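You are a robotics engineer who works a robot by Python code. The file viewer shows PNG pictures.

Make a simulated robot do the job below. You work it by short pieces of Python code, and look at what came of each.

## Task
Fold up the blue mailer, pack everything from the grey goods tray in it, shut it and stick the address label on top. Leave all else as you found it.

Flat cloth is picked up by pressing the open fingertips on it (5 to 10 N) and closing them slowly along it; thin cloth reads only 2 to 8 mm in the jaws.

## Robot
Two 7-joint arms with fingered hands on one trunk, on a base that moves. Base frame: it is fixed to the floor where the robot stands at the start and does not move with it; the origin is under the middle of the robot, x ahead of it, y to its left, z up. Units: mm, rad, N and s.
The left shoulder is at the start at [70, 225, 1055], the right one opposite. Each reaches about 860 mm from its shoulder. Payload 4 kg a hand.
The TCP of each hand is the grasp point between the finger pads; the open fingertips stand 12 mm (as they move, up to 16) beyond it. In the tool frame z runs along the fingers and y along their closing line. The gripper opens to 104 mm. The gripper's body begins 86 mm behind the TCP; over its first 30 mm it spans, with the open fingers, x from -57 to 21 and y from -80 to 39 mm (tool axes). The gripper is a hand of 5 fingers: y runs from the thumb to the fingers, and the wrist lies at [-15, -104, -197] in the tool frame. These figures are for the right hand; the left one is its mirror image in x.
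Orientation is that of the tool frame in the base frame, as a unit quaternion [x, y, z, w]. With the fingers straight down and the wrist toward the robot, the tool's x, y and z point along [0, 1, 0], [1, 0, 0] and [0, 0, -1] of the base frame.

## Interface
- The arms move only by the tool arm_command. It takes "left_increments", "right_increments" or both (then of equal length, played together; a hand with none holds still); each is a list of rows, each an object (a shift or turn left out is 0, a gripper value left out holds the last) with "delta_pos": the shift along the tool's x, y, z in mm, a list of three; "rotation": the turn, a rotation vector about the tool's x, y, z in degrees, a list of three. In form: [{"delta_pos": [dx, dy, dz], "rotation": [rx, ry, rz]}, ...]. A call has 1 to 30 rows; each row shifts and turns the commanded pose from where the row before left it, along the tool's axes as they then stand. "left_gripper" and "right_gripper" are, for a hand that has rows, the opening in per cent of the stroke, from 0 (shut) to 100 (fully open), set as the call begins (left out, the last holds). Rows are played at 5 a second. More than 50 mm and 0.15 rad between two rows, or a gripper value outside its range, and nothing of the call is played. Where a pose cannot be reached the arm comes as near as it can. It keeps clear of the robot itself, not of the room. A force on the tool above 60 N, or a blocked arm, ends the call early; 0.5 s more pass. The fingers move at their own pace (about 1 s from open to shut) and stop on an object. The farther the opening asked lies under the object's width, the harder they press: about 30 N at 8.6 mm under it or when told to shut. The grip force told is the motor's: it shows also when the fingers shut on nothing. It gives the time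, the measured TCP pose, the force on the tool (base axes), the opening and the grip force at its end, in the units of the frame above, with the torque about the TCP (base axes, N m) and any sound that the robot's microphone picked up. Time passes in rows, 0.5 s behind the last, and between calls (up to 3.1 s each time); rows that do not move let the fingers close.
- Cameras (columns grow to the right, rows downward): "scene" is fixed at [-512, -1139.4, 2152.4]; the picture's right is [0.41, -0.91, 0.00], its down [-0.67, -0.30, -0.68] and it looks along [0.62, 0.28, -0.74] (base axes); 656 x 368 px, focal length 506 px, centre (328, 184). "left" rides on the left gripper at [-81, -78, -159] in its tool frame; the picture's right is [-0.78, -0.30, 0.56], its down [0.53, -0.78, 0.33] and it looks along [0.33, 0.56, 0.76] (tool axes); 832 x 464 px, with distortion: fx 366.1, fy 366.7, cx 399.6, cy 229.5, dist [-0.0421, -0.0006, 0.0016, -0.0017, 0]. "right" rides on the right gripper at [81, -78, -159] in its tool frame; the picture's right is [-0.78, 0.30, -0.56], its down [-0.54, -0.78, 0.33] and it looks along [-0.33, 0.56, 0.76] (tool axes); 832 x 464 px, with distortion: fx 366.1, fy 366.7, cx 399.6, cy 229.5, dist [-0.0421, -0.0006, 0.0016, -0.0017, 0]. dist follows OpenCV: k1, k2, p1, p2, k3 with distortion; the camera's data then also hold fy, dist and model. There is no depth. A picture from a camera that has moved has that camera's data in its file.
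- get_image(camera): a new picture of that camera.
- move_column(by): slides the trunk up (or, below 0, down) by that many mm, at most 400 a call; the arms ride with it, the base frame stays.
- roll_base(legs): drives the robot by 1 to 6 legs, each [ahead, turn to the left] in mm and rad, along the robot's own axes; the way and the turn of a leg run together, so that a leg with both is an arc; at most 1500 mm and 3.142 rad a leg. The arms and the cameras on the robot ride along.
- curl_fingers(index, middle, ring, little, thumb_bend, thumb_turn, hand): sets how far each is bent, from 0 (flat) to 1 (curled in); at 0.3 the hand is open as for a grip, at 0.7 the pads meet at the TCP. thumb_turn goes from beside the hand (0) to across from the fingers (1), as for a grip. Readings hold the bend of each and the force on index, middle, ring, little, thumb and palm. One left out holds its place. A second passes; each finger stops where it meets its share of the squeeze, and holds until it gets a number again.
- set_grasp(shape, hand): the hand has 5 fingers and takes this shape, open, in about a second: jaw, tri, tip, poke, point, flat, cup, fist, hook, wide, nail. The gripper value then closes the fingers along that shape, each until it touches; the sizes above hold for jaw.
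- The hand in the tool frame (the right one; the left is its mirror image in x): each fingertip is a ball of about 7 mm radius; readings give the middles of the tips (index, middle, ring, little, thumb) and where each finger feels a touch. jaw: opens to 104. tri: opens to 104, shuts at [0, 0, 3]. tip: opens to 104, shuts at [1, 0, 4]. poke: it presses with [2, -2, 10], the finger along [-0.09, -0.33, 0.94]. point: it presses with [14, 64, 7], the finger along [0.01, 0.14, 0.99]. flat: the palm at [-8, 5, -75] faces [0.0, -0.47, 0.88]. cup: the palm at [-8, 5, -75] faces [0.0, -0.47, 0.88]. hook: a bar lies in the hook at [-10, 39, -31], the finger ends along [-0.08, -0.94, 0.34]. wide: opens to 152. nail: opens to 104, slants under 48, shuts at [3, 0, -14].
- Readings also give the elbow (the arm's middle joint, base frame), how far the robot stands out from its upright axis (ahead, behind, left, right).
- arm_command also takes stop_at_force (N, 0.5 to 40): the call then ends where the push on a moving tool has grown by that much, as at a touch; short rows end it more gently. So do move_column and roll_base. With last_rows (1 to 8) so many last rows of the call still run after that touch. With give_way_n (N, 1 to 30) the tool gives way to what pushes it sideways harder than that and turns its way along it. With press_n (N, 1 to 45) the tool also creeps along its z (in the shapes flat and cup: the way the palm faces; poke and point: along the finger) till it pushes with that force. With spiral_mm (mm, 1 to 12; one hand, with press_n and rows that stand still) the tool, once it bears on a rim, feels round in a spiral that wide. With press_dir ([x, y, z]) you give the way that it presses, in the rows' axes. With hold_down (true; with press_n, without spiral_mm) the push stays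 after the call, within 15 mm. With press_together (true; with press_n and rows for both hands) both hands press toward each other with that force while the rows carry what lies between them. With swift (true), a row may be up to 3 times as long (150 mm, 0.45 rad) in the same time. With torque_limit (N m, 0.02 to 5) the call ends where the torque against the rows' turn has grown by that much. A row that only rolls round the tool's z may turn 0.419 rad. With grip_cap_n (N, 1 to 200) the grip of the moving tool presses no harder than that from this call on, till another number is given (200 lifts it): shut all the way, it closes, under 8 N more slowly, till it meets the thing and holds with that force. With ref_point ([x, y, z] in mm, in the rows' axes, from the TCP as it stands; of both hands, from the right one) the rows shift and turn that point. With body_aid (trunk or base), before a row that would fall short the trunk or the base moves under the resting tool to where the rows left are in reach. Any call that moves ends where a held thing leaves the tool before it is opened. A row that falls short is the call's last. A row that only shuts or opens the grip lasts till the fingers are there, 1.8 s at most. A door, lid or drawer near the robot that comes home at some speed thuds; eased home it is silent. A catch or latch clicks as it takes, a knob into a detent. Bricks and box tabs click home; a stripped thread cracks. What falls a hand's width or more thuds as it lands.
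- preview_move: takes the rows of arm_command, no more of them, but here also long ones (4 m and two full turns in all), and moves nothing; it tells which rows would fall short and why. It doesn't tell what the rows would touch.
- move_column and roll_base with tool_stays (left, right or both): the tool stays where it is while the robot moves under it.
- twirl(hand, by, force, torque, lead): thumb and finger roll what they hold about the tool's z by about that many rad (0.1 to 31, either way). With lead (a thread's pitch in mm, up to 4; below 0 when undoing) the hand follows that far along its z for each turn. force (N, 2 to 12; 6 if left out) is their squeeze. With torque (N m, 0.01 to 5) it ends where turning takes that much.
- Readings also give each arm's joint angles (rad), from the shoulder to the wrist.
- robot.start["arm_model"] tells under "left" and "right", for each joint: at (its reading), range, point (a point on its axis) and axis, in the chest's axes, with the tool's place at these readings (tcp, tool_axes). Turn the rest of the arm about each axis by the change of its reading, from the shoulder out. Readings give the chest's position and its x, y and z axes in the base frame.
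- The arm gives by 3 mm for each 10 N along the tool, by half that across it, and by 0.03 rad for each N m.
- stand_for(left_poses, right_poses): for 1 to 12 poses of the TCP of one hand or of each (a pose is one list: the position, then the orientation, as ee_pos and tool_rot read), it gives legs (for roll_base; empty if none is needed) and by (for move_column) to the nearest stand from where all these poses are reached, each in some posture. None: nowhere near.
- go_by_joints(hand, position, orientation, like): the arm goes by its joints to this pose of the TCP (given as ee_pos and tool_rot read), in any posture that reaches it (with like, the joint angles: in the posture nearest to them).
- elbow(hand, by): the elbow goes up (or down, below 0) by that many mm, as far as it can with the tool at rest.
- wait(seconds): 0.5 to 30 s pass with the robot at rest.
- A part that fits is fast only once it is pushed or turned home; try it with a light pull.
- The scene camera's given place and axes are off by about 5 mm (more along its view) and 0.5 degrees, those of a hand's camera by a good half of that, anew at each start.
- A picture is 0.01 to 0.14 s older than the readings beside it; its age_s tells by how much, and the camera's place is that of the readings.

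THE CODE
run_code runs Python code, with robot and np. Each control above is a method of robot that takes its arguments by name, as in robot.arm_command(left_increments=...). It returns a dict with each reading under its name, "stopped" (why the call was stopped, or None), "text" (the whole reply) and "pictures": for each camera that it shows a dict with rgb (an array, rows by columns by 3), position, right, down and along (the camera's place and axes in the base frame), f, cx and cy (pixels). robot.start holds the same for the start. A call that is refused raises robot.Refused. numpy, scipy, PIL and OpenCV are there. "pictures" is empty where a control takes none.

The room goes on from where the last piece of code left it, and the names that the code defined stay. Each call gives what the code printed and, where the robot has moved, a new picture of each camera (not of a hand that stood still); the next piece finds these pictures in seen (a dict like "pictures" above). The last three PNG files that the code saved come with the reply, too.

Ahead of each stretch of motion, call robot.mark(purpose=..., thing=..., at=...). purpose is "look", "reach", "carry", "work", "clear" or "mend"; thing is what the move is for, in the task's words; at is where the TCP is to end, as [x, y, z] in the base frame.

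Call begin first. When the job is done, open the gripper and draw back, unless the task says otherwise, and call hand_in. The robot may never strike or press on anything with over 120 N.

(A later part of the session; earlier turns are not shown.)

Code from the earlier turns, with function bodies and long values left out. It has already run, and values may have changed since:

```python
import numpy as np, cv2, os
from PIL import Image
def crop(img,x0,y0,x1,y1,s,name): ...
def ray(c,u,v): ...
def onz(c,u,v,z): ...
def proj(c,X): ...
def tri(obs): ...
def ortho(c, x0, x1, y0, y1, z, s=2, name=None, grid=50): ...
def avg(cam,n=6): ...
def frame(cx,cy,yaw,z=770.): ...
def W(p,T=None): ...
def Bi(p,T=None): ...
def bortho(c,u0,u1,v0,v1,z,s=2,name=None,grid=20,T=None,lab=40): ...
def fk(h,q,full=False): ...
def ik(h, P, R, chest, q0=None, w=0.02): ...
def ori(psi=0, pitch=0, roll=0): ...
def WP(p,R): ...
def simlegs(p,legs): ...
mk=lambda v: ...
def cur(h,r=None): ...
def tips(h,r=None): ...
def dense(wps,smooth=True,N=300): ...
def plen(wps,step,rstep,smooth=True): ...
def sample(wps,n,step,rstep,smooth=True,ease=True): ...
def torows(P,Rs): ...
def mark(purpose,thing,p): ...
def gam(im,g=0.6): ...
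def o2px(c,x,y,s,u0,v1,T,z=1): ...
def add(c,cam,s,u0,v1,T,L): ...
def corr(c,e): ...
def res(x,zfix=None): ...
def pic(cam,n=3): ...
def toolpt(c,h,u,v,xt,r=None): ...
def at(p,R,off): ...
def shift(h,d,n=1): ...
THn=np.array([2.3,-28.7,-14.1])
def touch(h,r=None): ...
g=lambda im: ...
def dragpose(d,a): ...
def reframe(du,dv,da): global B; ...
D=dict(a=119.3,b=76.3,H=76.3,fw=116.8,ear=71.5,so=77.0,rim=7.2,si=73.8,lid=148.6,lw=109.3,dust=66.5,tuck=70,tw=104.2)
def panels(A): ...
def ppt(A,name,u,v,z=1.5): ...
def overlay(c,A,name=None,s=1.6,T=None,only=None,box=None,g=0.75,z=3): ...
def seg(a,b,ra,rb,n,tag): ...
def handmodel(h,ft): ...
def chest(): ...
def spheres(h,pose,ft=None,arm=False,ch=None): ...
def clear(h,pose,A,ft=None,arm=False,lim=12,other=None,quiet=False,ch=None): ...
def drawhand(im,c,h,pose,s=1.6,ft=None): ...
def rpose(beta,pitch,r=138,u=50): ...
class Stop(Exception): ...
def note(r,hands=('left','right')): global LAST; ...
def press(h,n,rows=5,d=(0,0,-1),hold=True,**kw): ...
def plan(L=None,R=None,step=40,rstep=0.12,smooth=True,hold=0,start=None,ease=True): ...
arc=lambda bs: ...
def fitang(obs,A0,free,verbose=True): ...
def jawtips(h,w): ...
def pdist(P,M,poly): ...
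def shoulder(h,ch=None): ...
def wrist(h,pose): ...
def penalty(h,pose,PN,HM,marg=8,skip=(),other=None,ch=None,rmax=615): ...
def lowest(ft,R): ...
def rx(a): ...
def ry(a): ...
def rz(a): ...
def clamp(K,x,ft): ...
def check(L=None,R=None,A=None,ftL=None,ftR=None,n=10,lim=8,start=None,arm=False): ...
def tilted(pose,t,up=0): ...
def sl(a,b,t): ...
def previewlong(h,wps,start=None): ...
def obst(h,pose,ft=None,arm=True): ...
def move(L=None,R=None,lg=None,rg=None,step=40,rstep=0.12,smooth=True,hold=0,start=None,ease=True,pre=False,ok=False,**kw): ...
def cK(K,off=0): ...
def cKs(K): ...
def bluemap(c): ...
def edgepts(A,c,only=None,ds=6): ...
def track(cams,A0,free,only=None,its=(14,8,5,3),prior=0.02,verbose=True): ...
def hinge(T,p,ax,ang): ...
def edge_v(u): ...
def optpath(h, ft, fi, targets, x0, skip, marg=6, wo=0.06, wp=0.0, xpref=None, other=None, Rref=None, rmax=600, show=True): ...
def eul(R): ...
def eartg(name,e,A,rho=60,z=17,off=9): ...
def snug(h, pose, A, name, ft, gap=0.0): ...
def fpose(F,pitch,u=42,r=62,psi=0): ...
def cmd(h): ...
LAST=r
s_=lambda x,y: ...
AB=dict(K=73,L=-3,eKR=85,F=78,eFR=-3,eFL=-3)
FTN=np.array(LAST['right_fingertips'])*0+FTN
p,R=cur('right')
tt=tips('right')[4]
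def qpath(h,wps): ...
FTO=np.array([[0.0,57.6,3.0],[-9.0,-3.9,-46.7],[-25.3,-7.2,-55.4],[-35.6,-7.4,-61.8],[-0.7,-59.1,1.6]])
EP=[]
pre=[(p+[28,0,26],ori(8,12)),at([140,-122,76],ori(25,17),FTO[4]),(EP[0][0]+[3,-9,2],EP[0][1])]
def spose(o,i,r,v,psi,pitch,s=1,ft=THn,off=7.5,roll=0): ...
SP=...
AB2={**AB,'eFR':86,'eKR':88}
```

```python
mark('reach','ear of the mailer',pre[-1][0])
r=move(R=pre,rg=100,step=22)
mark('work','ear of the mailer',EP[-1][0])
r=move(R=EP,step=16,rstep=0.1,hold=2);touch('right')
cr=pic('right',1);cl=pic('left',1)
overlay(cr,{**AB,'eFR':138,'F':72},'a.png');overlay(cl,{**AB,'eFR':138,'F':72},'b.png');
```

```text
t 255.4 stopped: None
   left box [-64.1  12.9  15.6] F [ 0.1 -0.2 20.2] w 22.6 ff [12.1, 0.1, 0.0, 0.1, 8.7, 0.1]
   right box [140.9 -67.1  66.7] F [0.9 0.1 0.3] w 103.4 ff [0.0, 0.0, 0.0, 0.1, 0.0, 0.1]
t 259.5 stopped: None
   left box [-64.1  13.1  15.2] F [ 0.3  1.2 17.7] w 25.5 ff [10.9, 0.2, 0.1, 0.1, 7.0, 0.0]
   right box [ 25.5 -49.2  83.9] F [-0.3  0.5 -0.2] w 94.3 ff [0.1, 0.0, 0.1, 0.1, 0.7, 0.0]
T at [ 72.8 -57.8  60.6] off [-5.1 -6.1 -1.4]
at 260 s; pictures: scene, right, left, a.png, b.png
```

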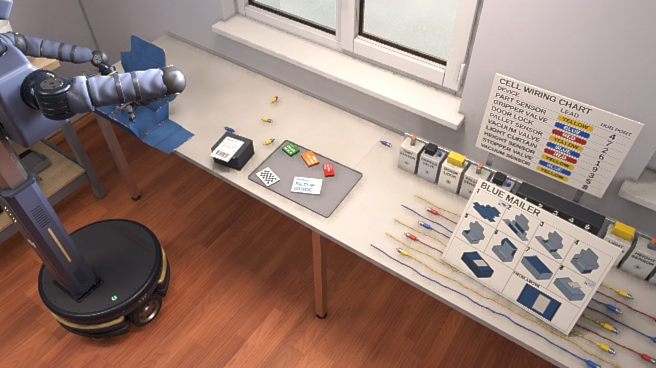

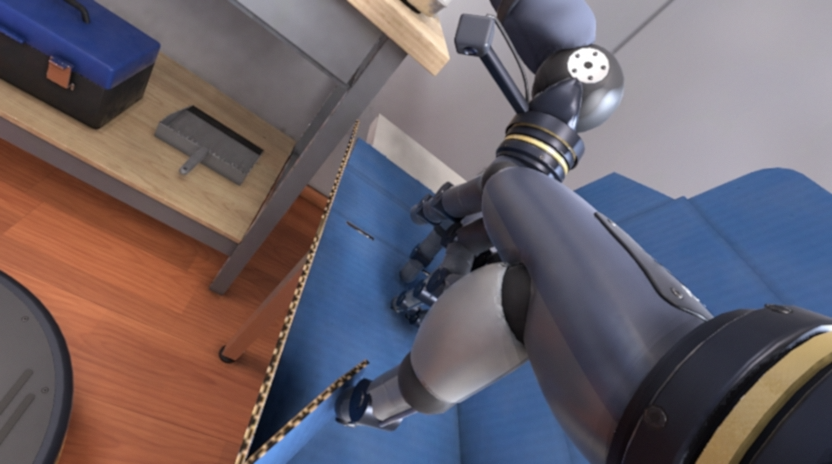

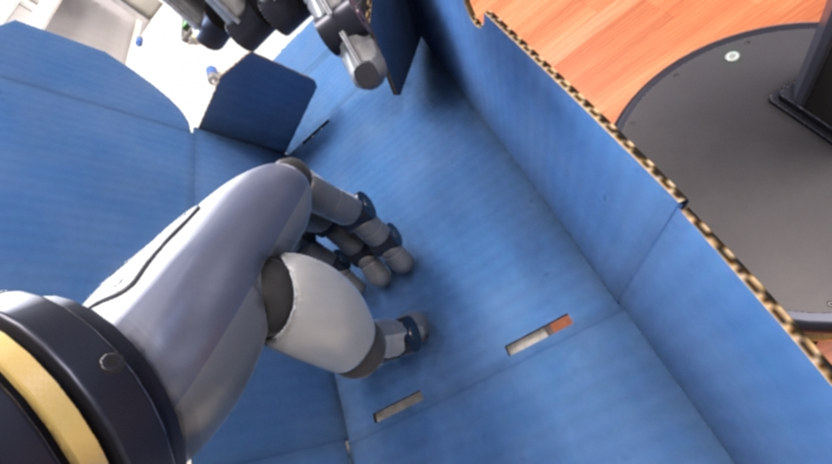

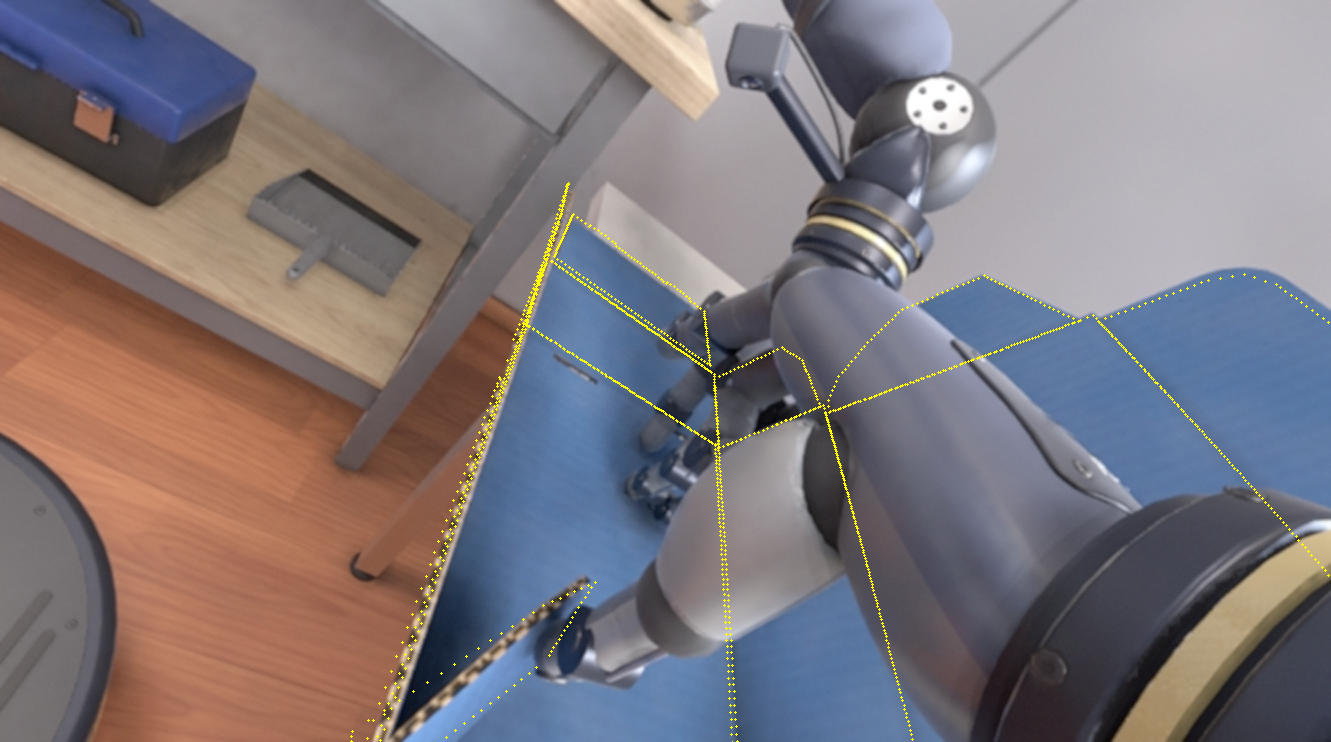

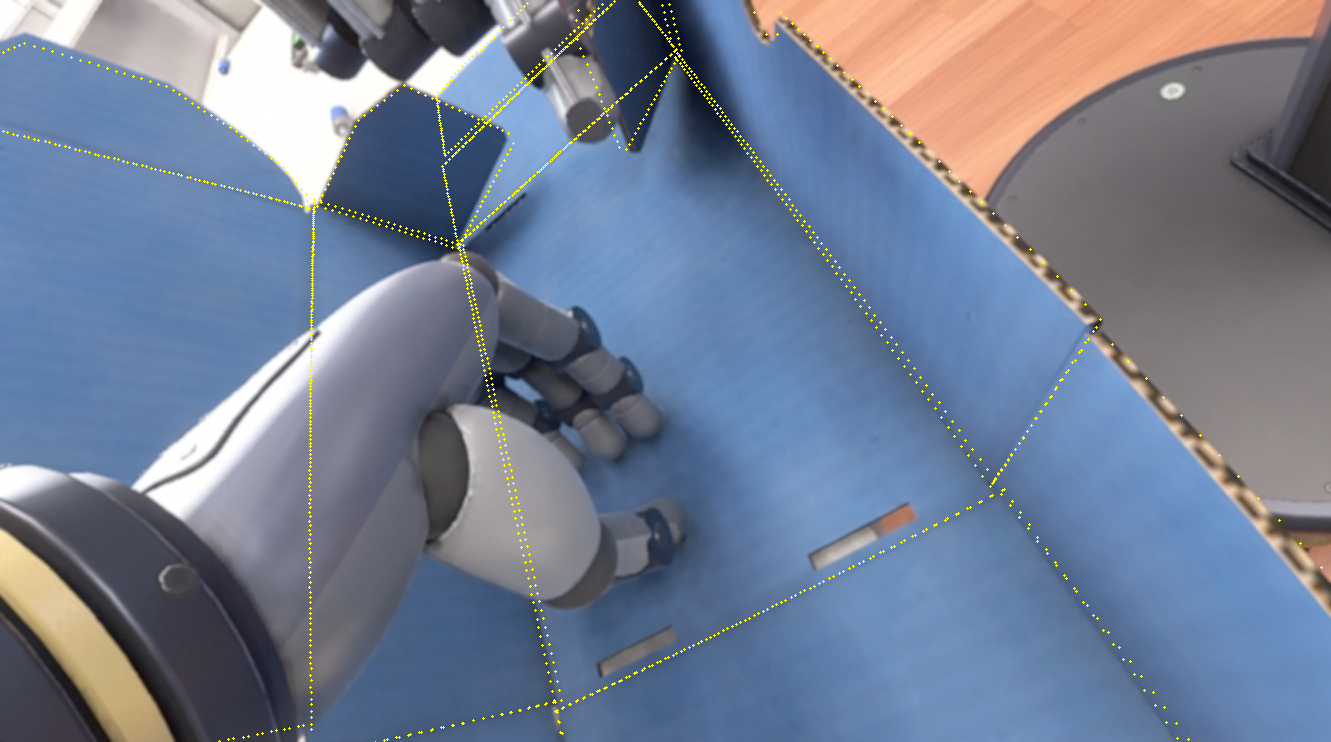

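```python
r=robot.wait(seconds=8);LAST=r
p,R=cur('right')
s0=spose(0,0,60,-60,68,36,off=11)
Rw=[(p+[24,14,26],ori(86,21)),([120,-35,112],ori(80,24)),([235,-55,60],ori(72,30)),at([301,-74,2],ori(68,36),THn),at([299,-72,-12],ori(68,36),THn)]
check(R=Rw[:2],A={**AB,'eFR':110,'F':76},ftR=FTO,lim=6,n=5);check(R=Rw[2:]+[s0],A={**AB,'eFR':85},ftR=FTN,start={'right':(np.array(Rw[1][0],float),Rw[1][1])},lim=8)
previewlong('right',Rw+[s0]+[spose(*a) for a in SP])
mark('reach','side wall of the mailer',s0[0])
r=move(R=Rw[:2],step=28)
r=move(R=Rw[2:],rg=40,step=28,hold=1)
print(tips('right').round(1),LAST['right_joint angles'])
cr=pic('right',1);cl=pic('left',1)
A=track([cl,cr],{**AB,'eFR':85},['du','dv','da','eFR','eKR','F','K'],only=['F','eFR','eKR','oR','iR','dR','L'],its=(8,5,3))
overlay(cr,A,'a.png');overlay(cl,A,'b.png');
```

```text
1 right [ 34. -45.  99.] T/eFR:-4 Ttip/eFR:1
2 right [ 52. -38. 111.] Ttip/eFR:3
9 right [254. -52.  -6.] Ttip/iR:5
10 right [235. -46.  -6.] Ttip/iR:4 T/iR:4
['every row is in reach']
t 272.3 stopped: None
   left box [-64.1  12.2  15.1] F [ 0.4 -1.4 20.4] w 25.0 ff [8.2, 0.6, 0.0, 0.0, 11.4, 0.0]
   right box [120.4 -33.1 111.2] F [0.4 0.3 0.1] w 104.0 ff [0.0, 0.0, 0.0, 0.0, 0.0, 0.0]
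t 274.5 stopped: None
   left box [-64.2  12.7  15.5] F [-0.4  0.8 19.8] w 21.8 ff [8.5, 0.1, 0.0, 0.0, 12.4, 0.0]
   right box [271.1 -60.3  -7.9] F [0.1 0.1 0. ] w 41.4 ff [0.0, 0.0, 0.0, 0.0, 0.0, 0.1]
[[257.  -55.8  20. ]
 [302.9 -63.6  27.9]
 [315.2 -51.5  33.2]
 [324.7 -43.5  38.3]
 [300.4 -72.9 -13.1]] [0.965, 1.169, -2.108, 1.634, 0.595, 0.757, 0.216]
{'du': -0.8, 'dv': 0.0, 'da': -0.2, 'eFR': 86.5, 'eKR': 79.7, 'F': 72.8, 'K': 73.2} n [67, 140] med 0.82
at 275 s; pictures: scene, right, a.png, b.png
```

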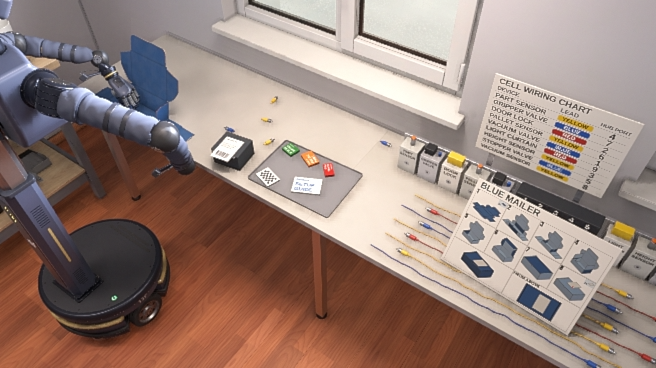

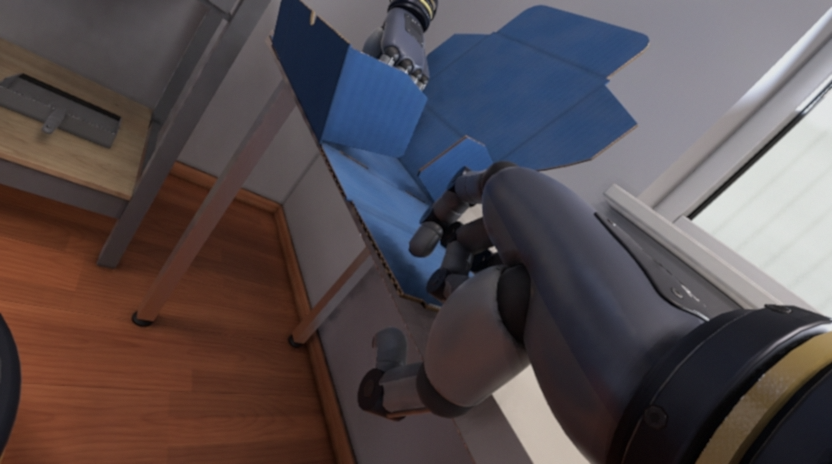

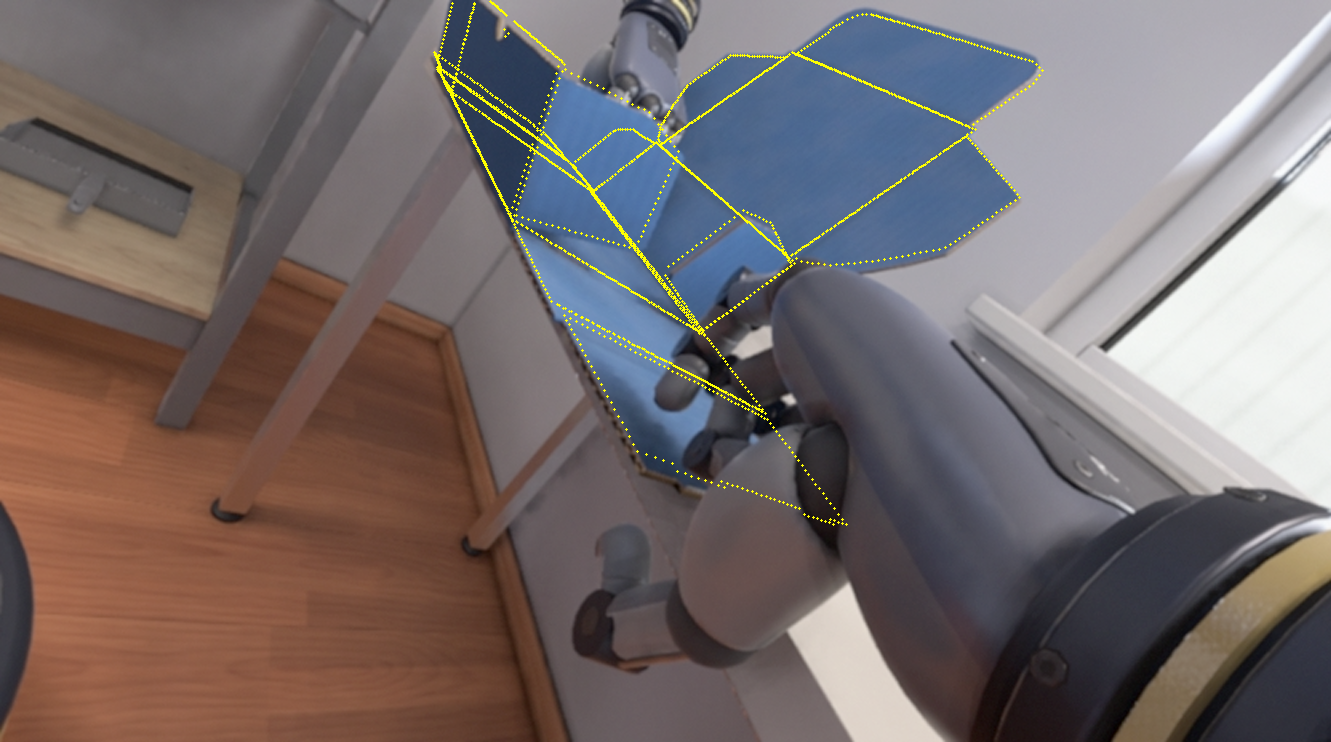

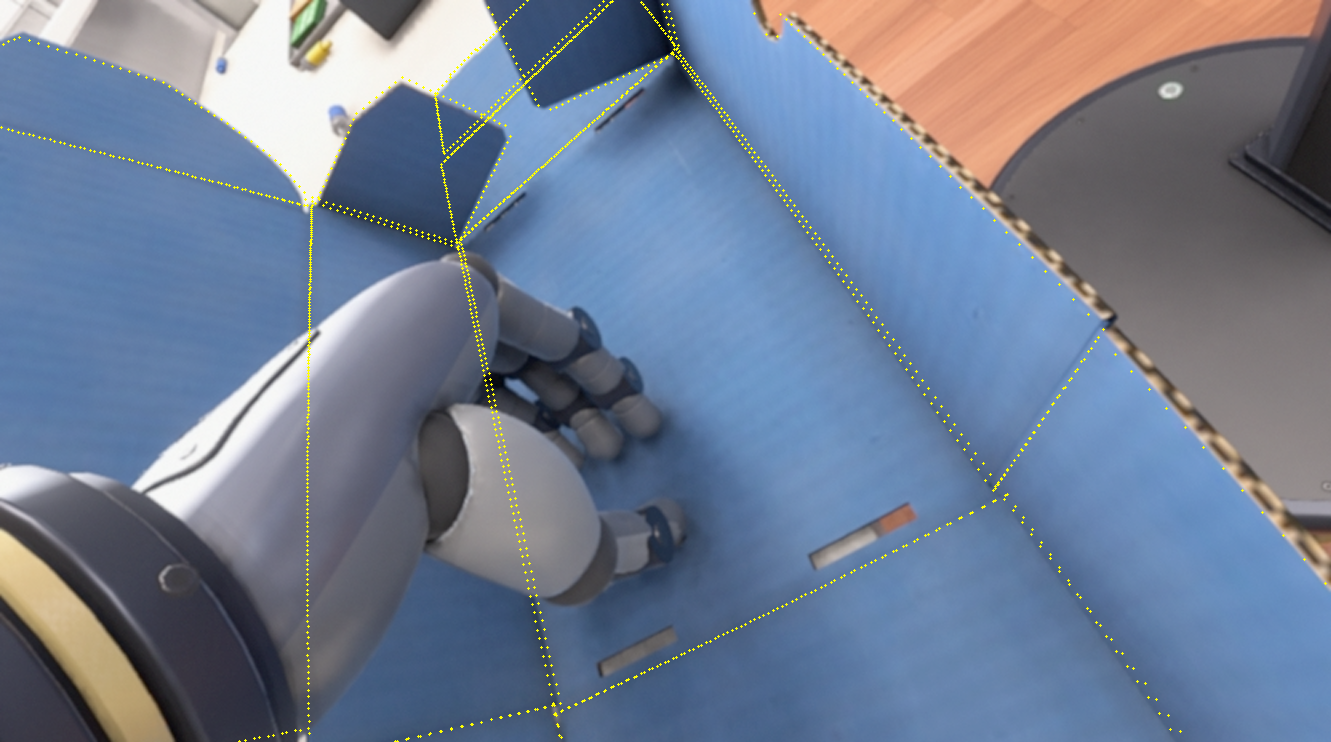

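```python
import inspect
AB=dict(K=73,L=-3,F=73,eKR=83,eFR=86,eFL=-3,eKL=-3)
cs=pic('scene');cr=pic('right');cl=pic('left')
overlay(cs,AB,'a.png',s=3.5,box=(200,60,480,260))
overlay(cr,AB,'b.png',s=1.5)
overlay(cl,AB,'c.png',s=1.5)
print(cur('right')[0],eul(cur('right')[1]),tips('right'))
move(R=[s0]+[spose(*a) for a in SP],pre=True)
```

```text
[271.12555926 -60.31175869  -7.9       ] [68. 36. -0.] [[257.01398176 -55.77565882  19.99582726]
 [302.89947563 -63.55279033  27.85379634]
 [315.21308559 -51.52440865  33.18981019]
 [324.68541834 -43.52181103  38.32530857]
 [300.39183377 -72.93765931 -13.10882036]]
9 rows: ['every row is in reach']
at 275 s; pictures: scene, a.png, b.png, c.png
```

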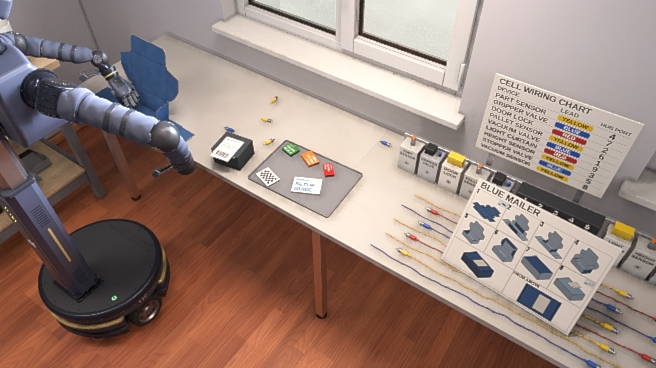

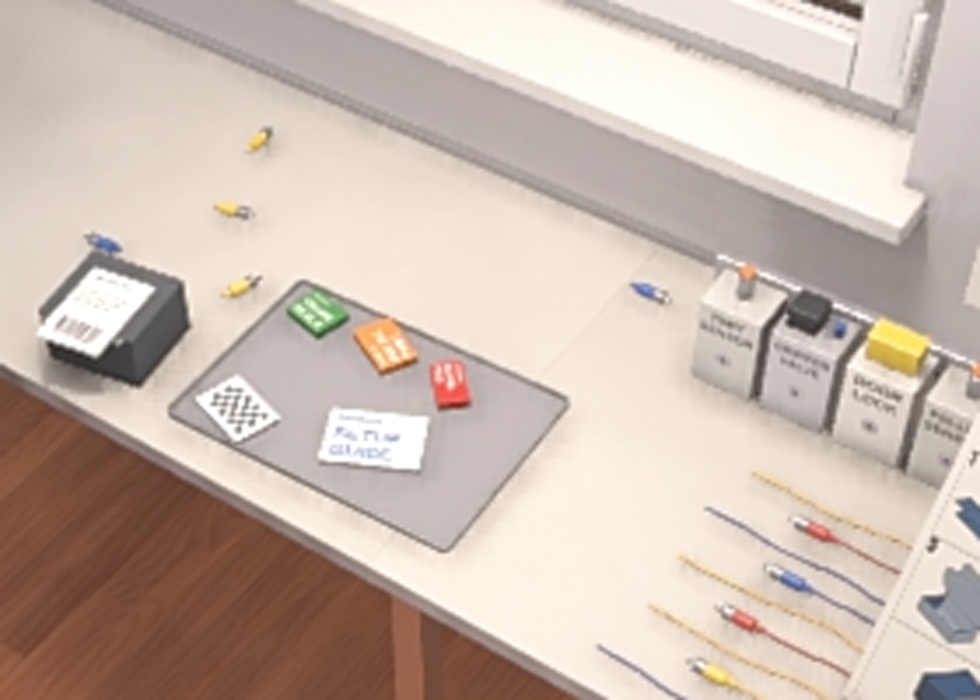

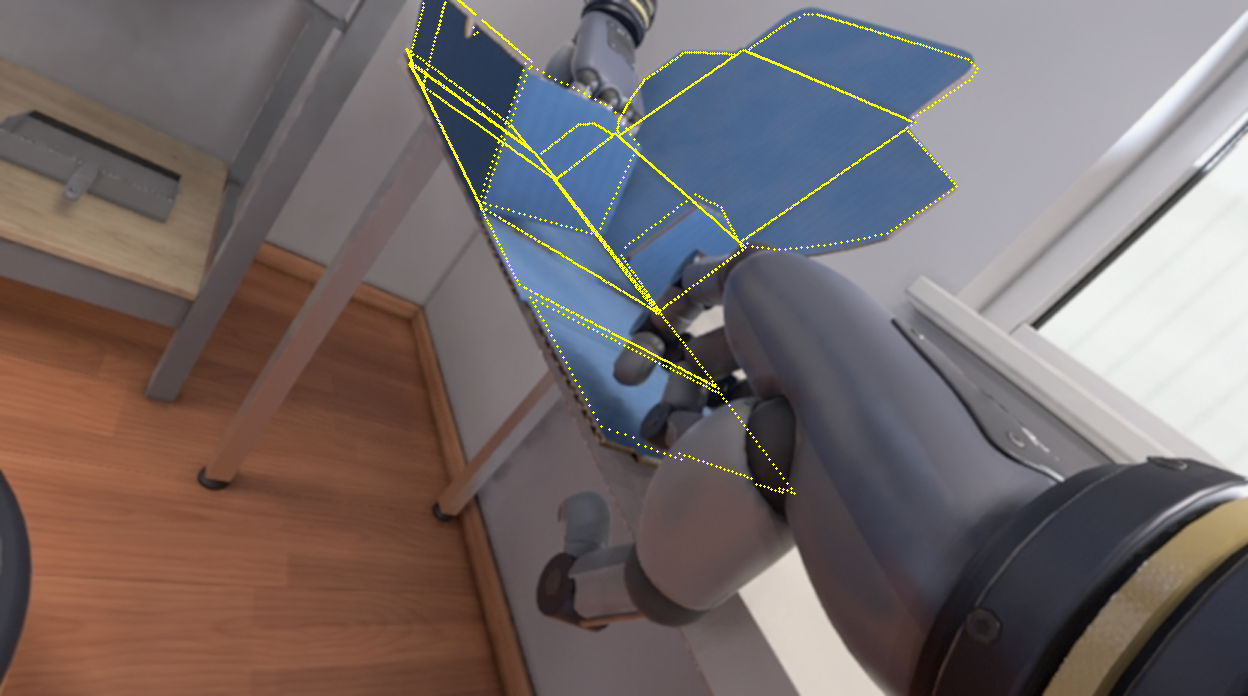

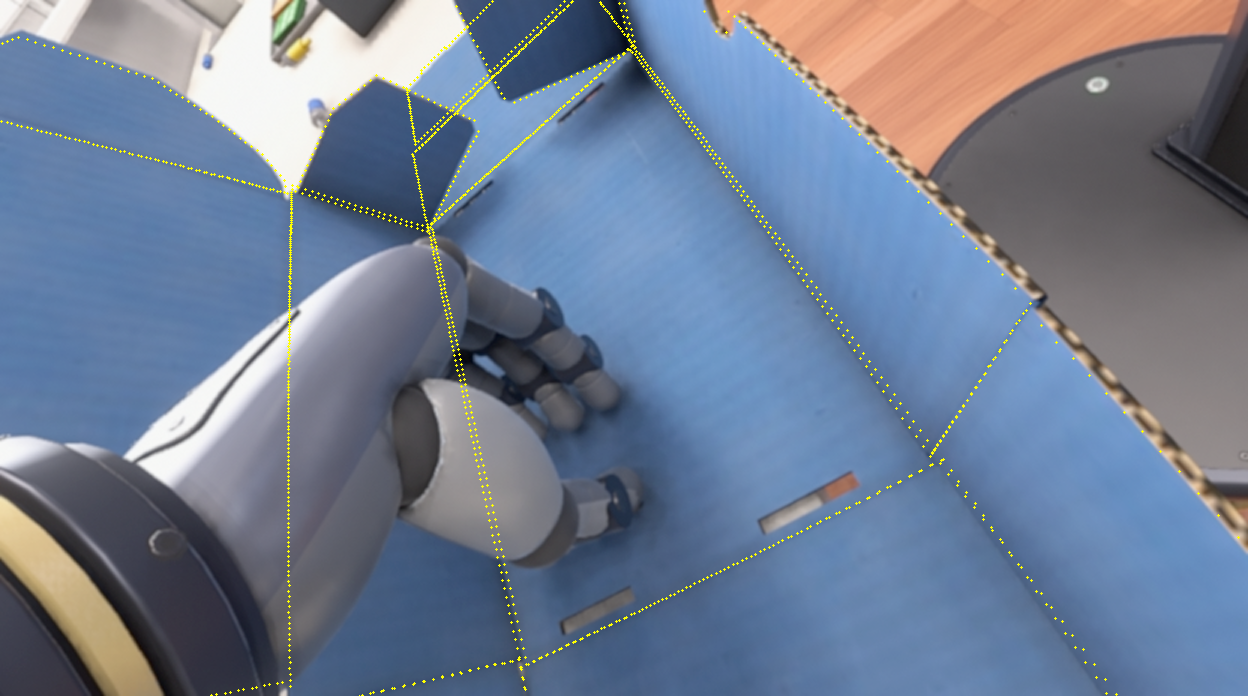

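```python
s0=spose(0,0,60,-60,68,36,off=13)
wp=[s0]+[spose(*a) for a in SP[:4]]
mark('work','right side wall of the mailer',wp[-1][0])
r=move(R=wp,step=22);touch('right');print(tips('right').round(1))
cr=pic('right');cl=pic('left')
A={**AB,'oR':60,'iR':10}
overlay(cr,A,'b.png',s=1.5)
overlay(cl,A,'c.png',s=1.5)
```

```text
t 276.9 stopped: None
   left box [-64.7  12.6  15.4] F [-0.7  0.3 19.9] w 21.9 ff [6.9, 0.0, 0.1, 0.0, 13.6, 0.0]
   right box [158.5 -21.3 123.7] F [ 1.5  0.  -0.2] w 42.6 ff [0.0, 0.1, 0.0, 0.0, 0.9, 0.0]
T at [182.5 -27.9 131.9] off [-7.9  0.4  1.9]
[[135.3 -19.  145.1]
 [176.6 -14.7 167.6]
 [183.4   0.3 174.9]
 [188.7  10.7 181.6]
 [190.4 -28.3 130. ]]
at 277 s; pictures: scene, right, b.png, c.png
```

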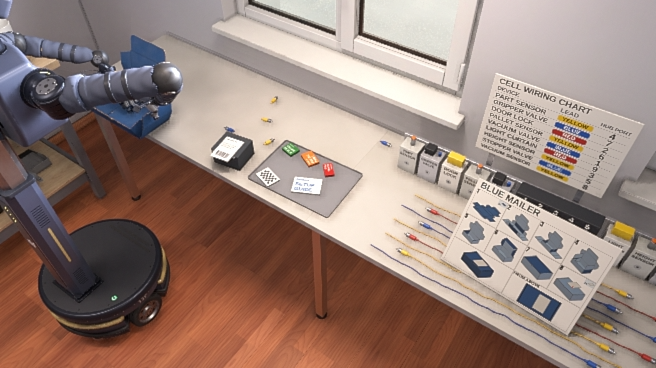

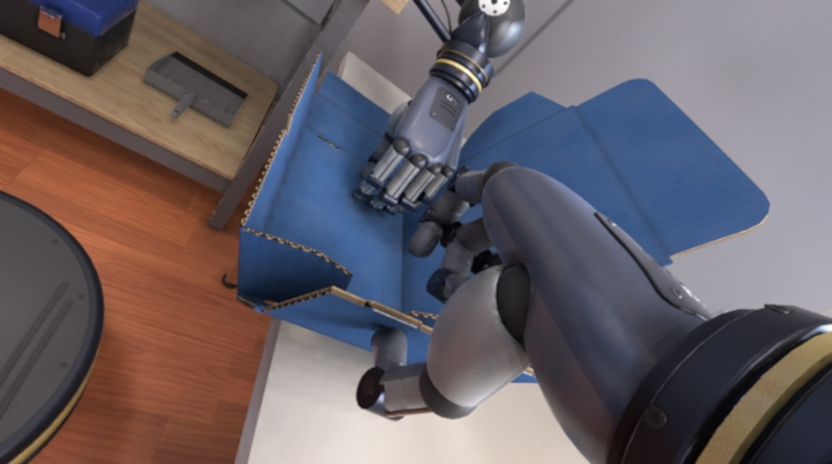

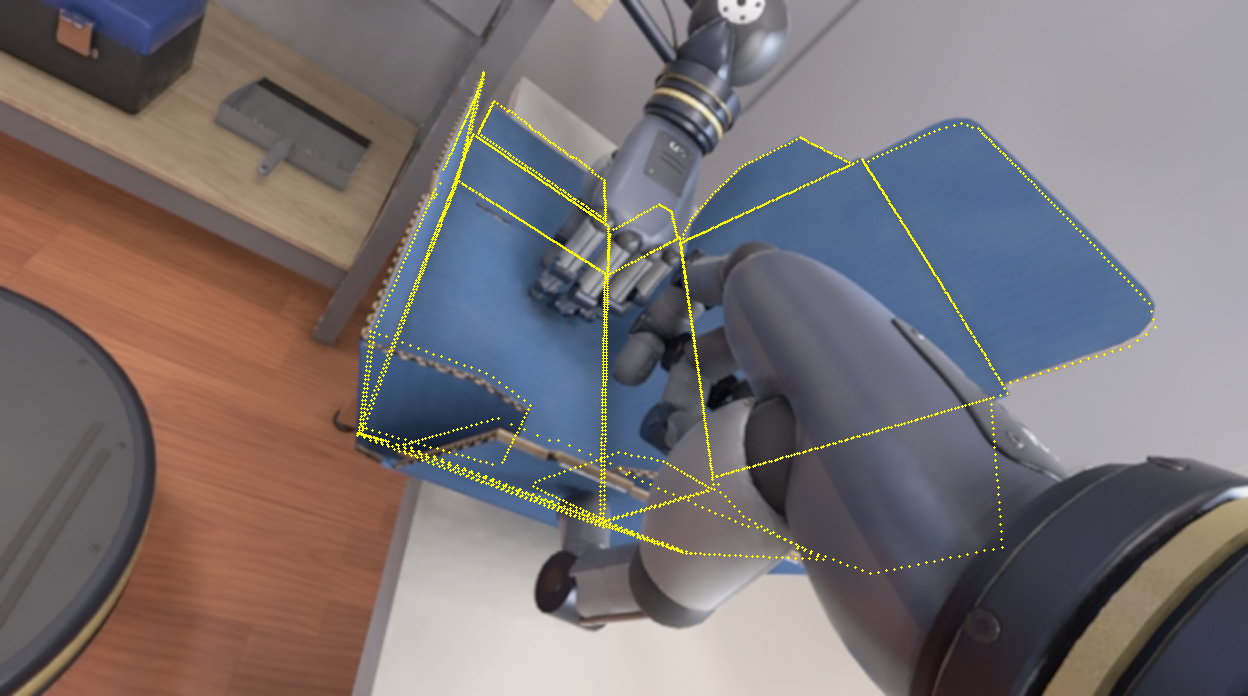

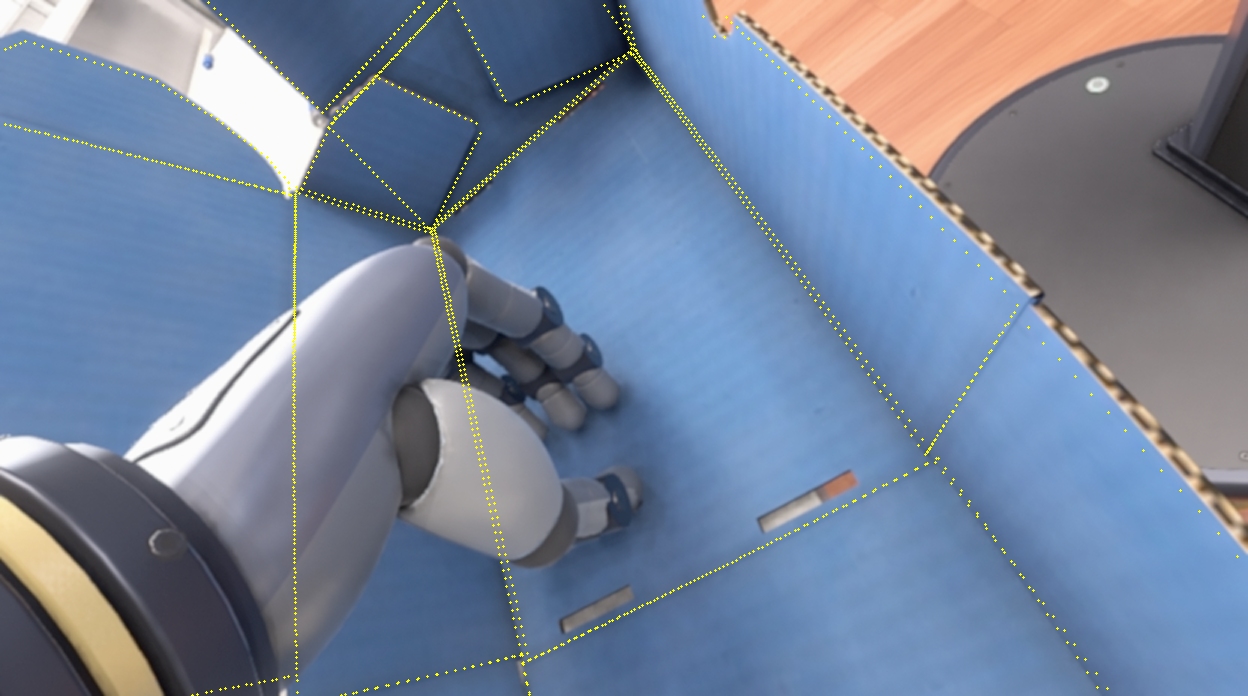

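```python
wp=[spose(*a) for a in SP[4:]]
mark('work','right side wall of the mailer',wp[-1][0])
r=move(R=wp,step=18);touch('right');print(tips('right').round(1))
cr=pic('right');cl=pic('left')
A={**AB,'oR':89,'iR':75}
overlay(cr,A,'b.png',s=1.5)
overlay(cl,A,'c.png',s=1.5)
```

```text
t 278.9 stopped: None
   left box [-64.2  12.4  15.1] F [-0.7  0.8 19.1] w 24.9 ff [9.7, 1.1, 0.0, 0.0, 8.3, 0.0]
   right box [ 36.8 -14.1  94.6] F [ 1.4 -0.   5.1] w 41.8 ff [0.1, 0.0, 0.1, 0.0, 4.4, 0.1]
T at [ 58.3 -11.1 102.5] off [-7.   3.7 -7.7]
[[  8.5 -15.  108.5]
 [ 40.6  -4.9 141.5]
 [ 43.1  10.9 149.8]
 [ 44.8  21.9 157.3]
 [ 65.3 -14.8 110.2]]
at 279 s; pictures: scene, right, b.png, c.png
```

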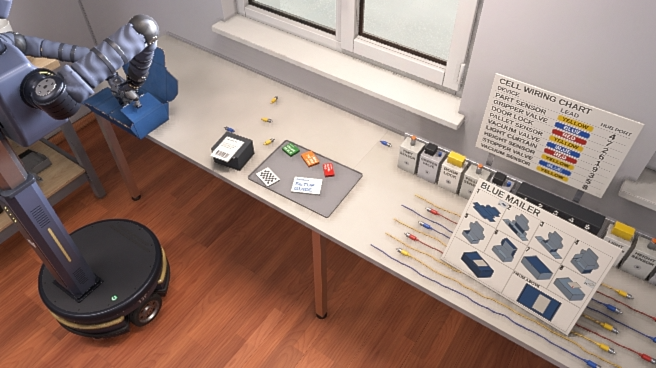

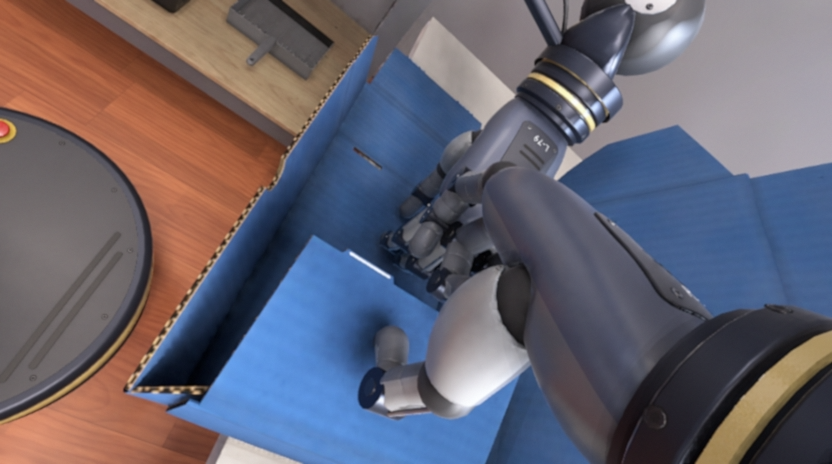

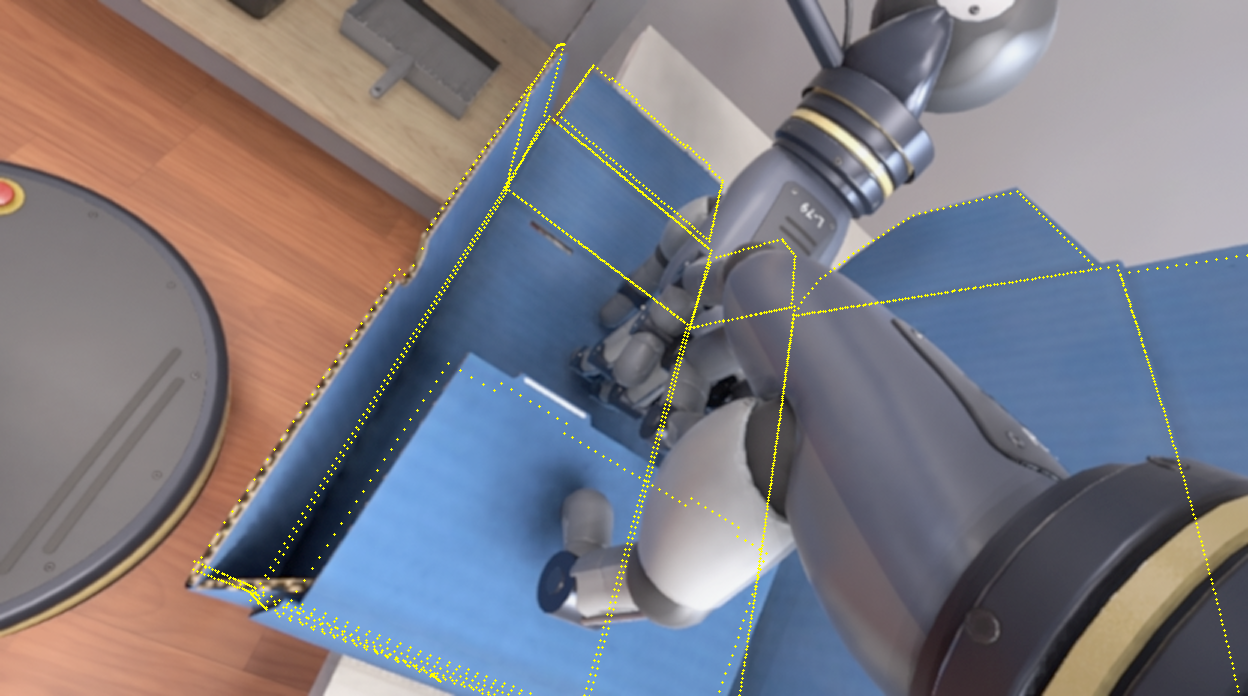

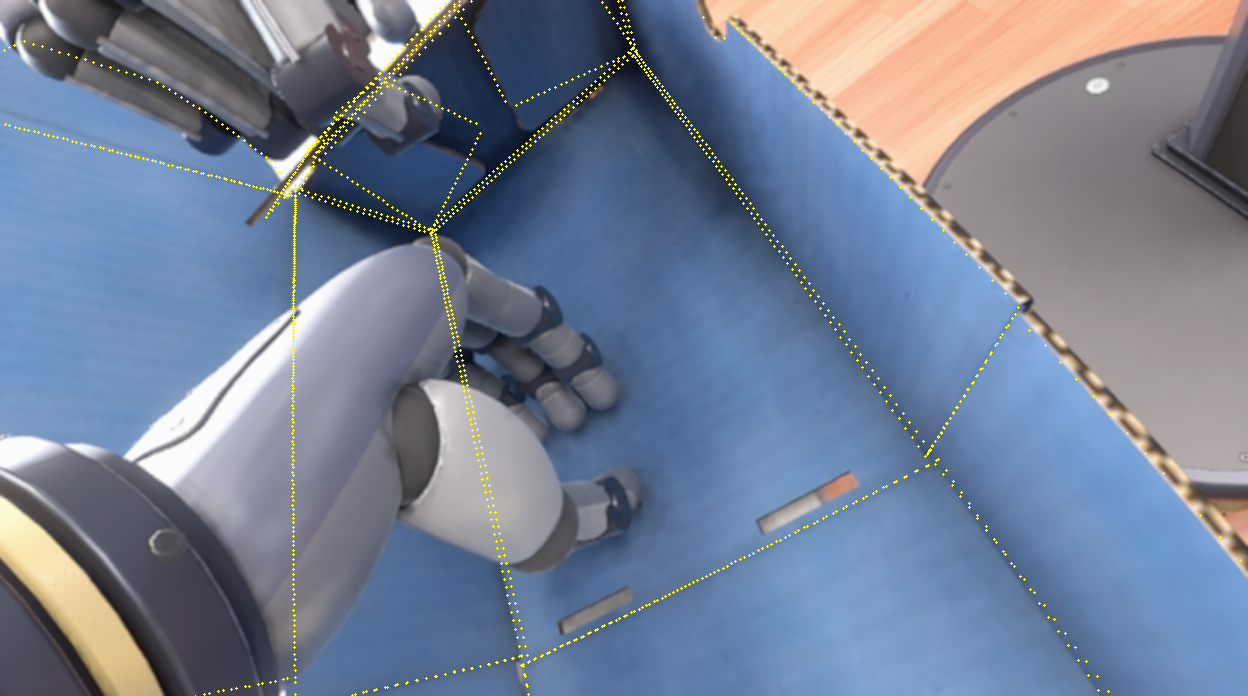

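```python
Image.fromarray(cv2.resize(gam(cl['rgb'],0.55)[0:200,130:520],None,fx=3.2,fy=3.2,interpolation=cv2.INTER_CUBIC)).save('a.png')
Image.fromarray(cv2.resize(gam(cr['rgb'],0.7)[200:464,100:560],None,fx=2.8,fy=2.8,interpolation=cv2.INTER_CUBIC)).save('b.png')
cs=pic('scene');Image.fromarray(cv2.resize(gam(cs['rgb'],0.7)[20:160,60:220],None,fx=6,fy=6,interpolation=cv2.INTER_CUBIC)).save('c.png')
```

```text
at 279 s; pictures: a.png, b.png, c.png
```

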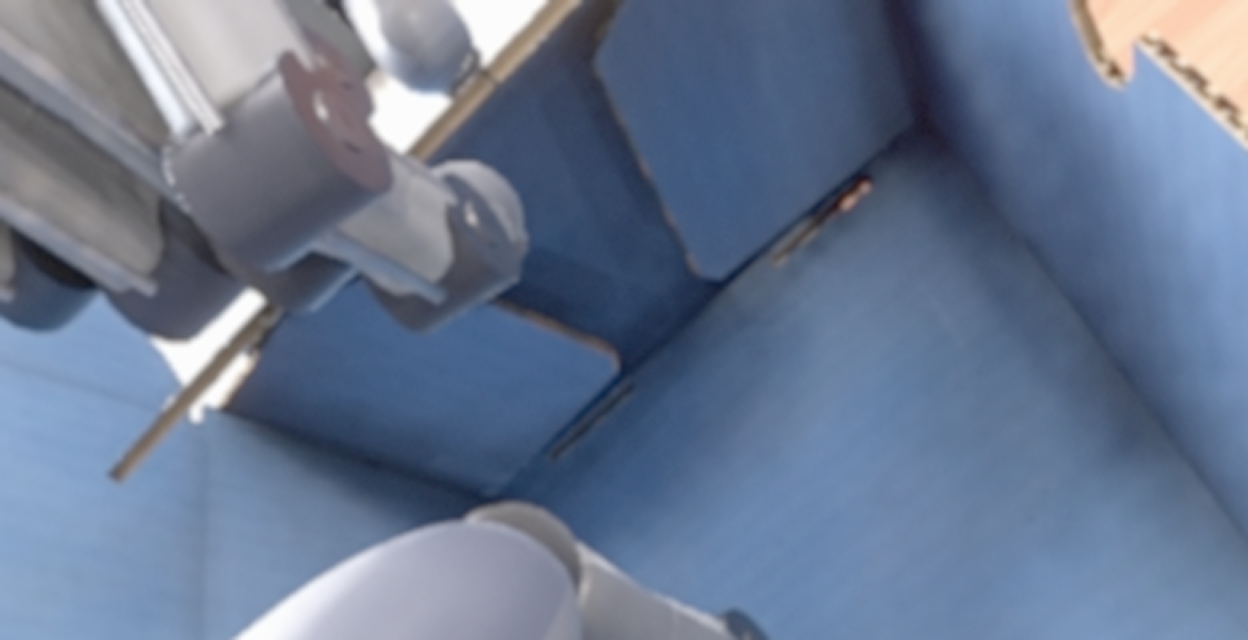

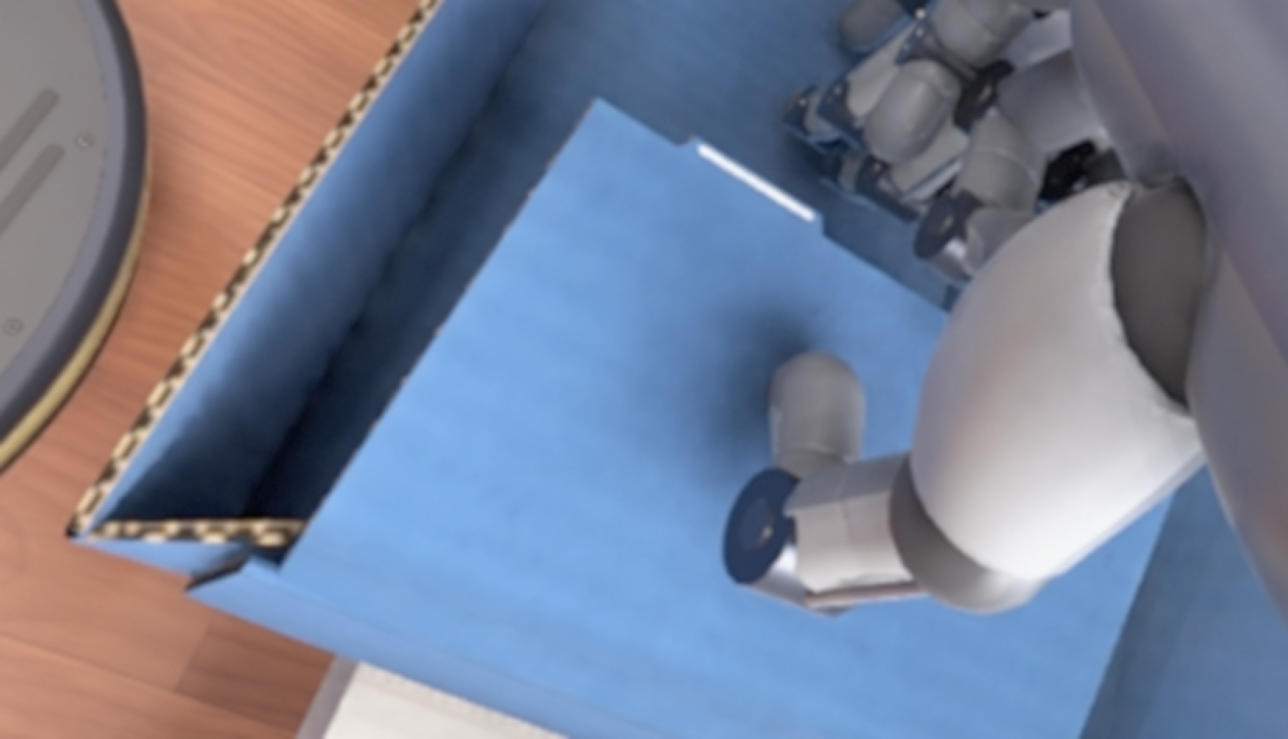

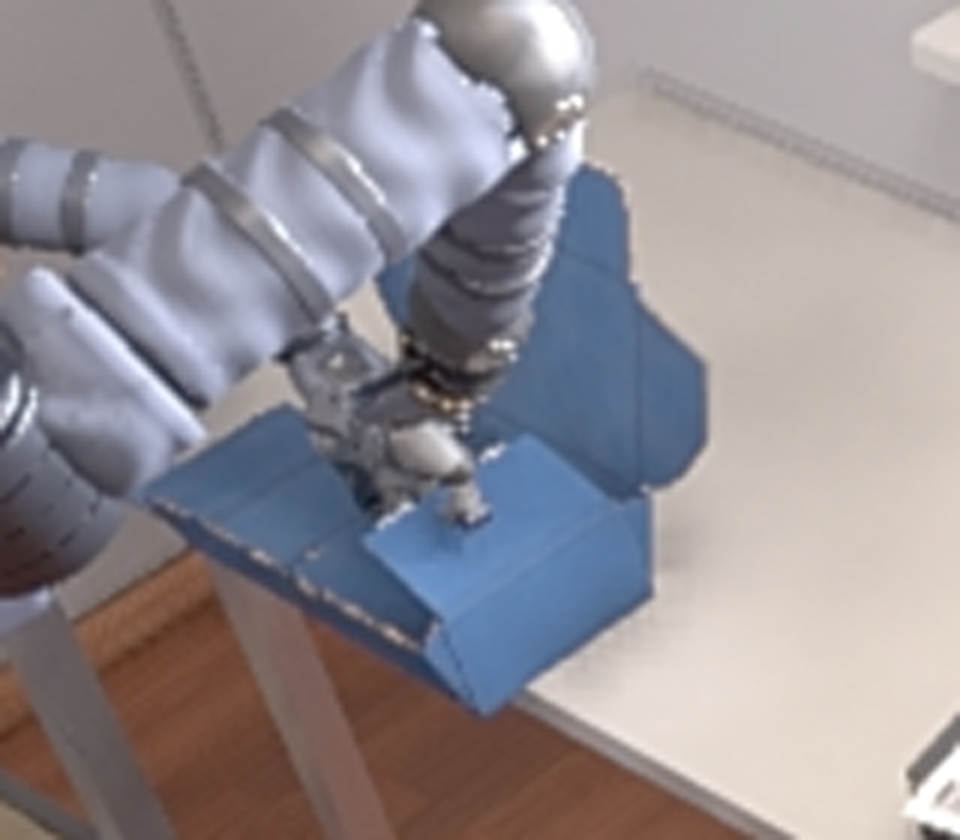

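```python
u1=D['a']+D['so'];u2=u1+D['rim'];u3=u2+D['si']
R_=lambda x,y:(100+x/2.8-.3,200+y/2.8-.3)
L_=lambda x,y:(130+x/3.2-.35,y/3.2-.35)
f=D['fw'];b=D['b'];H=D['H']
obs=[(cr,('iR',u3,-70,0),R_(598,98)),(cr,('iR',u2,-73,0),R_(280,570)),(cr,('oR',u1,-76.8,0),R_(188,588)),
     (cr,('F',f,-b-H,0),R_(68,535)),
     (cl,('iR',u3,70,1.5),L_(115,478)),(cl,('eKR',f+D['ear']-1,b+4,3),L_(622,365)),(cl,('eFR',f+D['ear']-1,-b-4,3),L_(705,280)),(cl,('eFR',f+D['ear'],-(b+H-17.5),3),L_(597,65)),
     (cl,('F',0,-(b+H-10.5),3),L_(1125,85))]
A=fitang(obs,{**AB,'oR':95,'iR':65},['oR','iR','F','eFR','eKR','K'])
A2=track([cr,cl],A,['oR','iR','F','eFR','eKR','K'])
overlay(cr,A,'b.png',s=1.5)
overlay(cl,A,'c.png',s=3,box=(130,0,520,200),g=0.55)
```

```text
{'oR': 90.6, 'iR': 70.9, 'F': 74.0, 'eFR': 107.9, 'eKR': 111.0, 'K': 72.3} res [ -9.5   2.3  -4.7  -4.3   9.   -1.9   0.4 -13.2   3.4  -8.    0.   -0.
   2.4  -0.1  -1.8  -0.7  -7.4  -0.7]
{'oR': 91.7, 'iR': 70.6, 'F': 75.1, 'eFR': 110.0, 'eKR': 110.5, 'K': 73.8} n [188, 77] med 1.5
at 279 s; pictures: b.png, c.png
```

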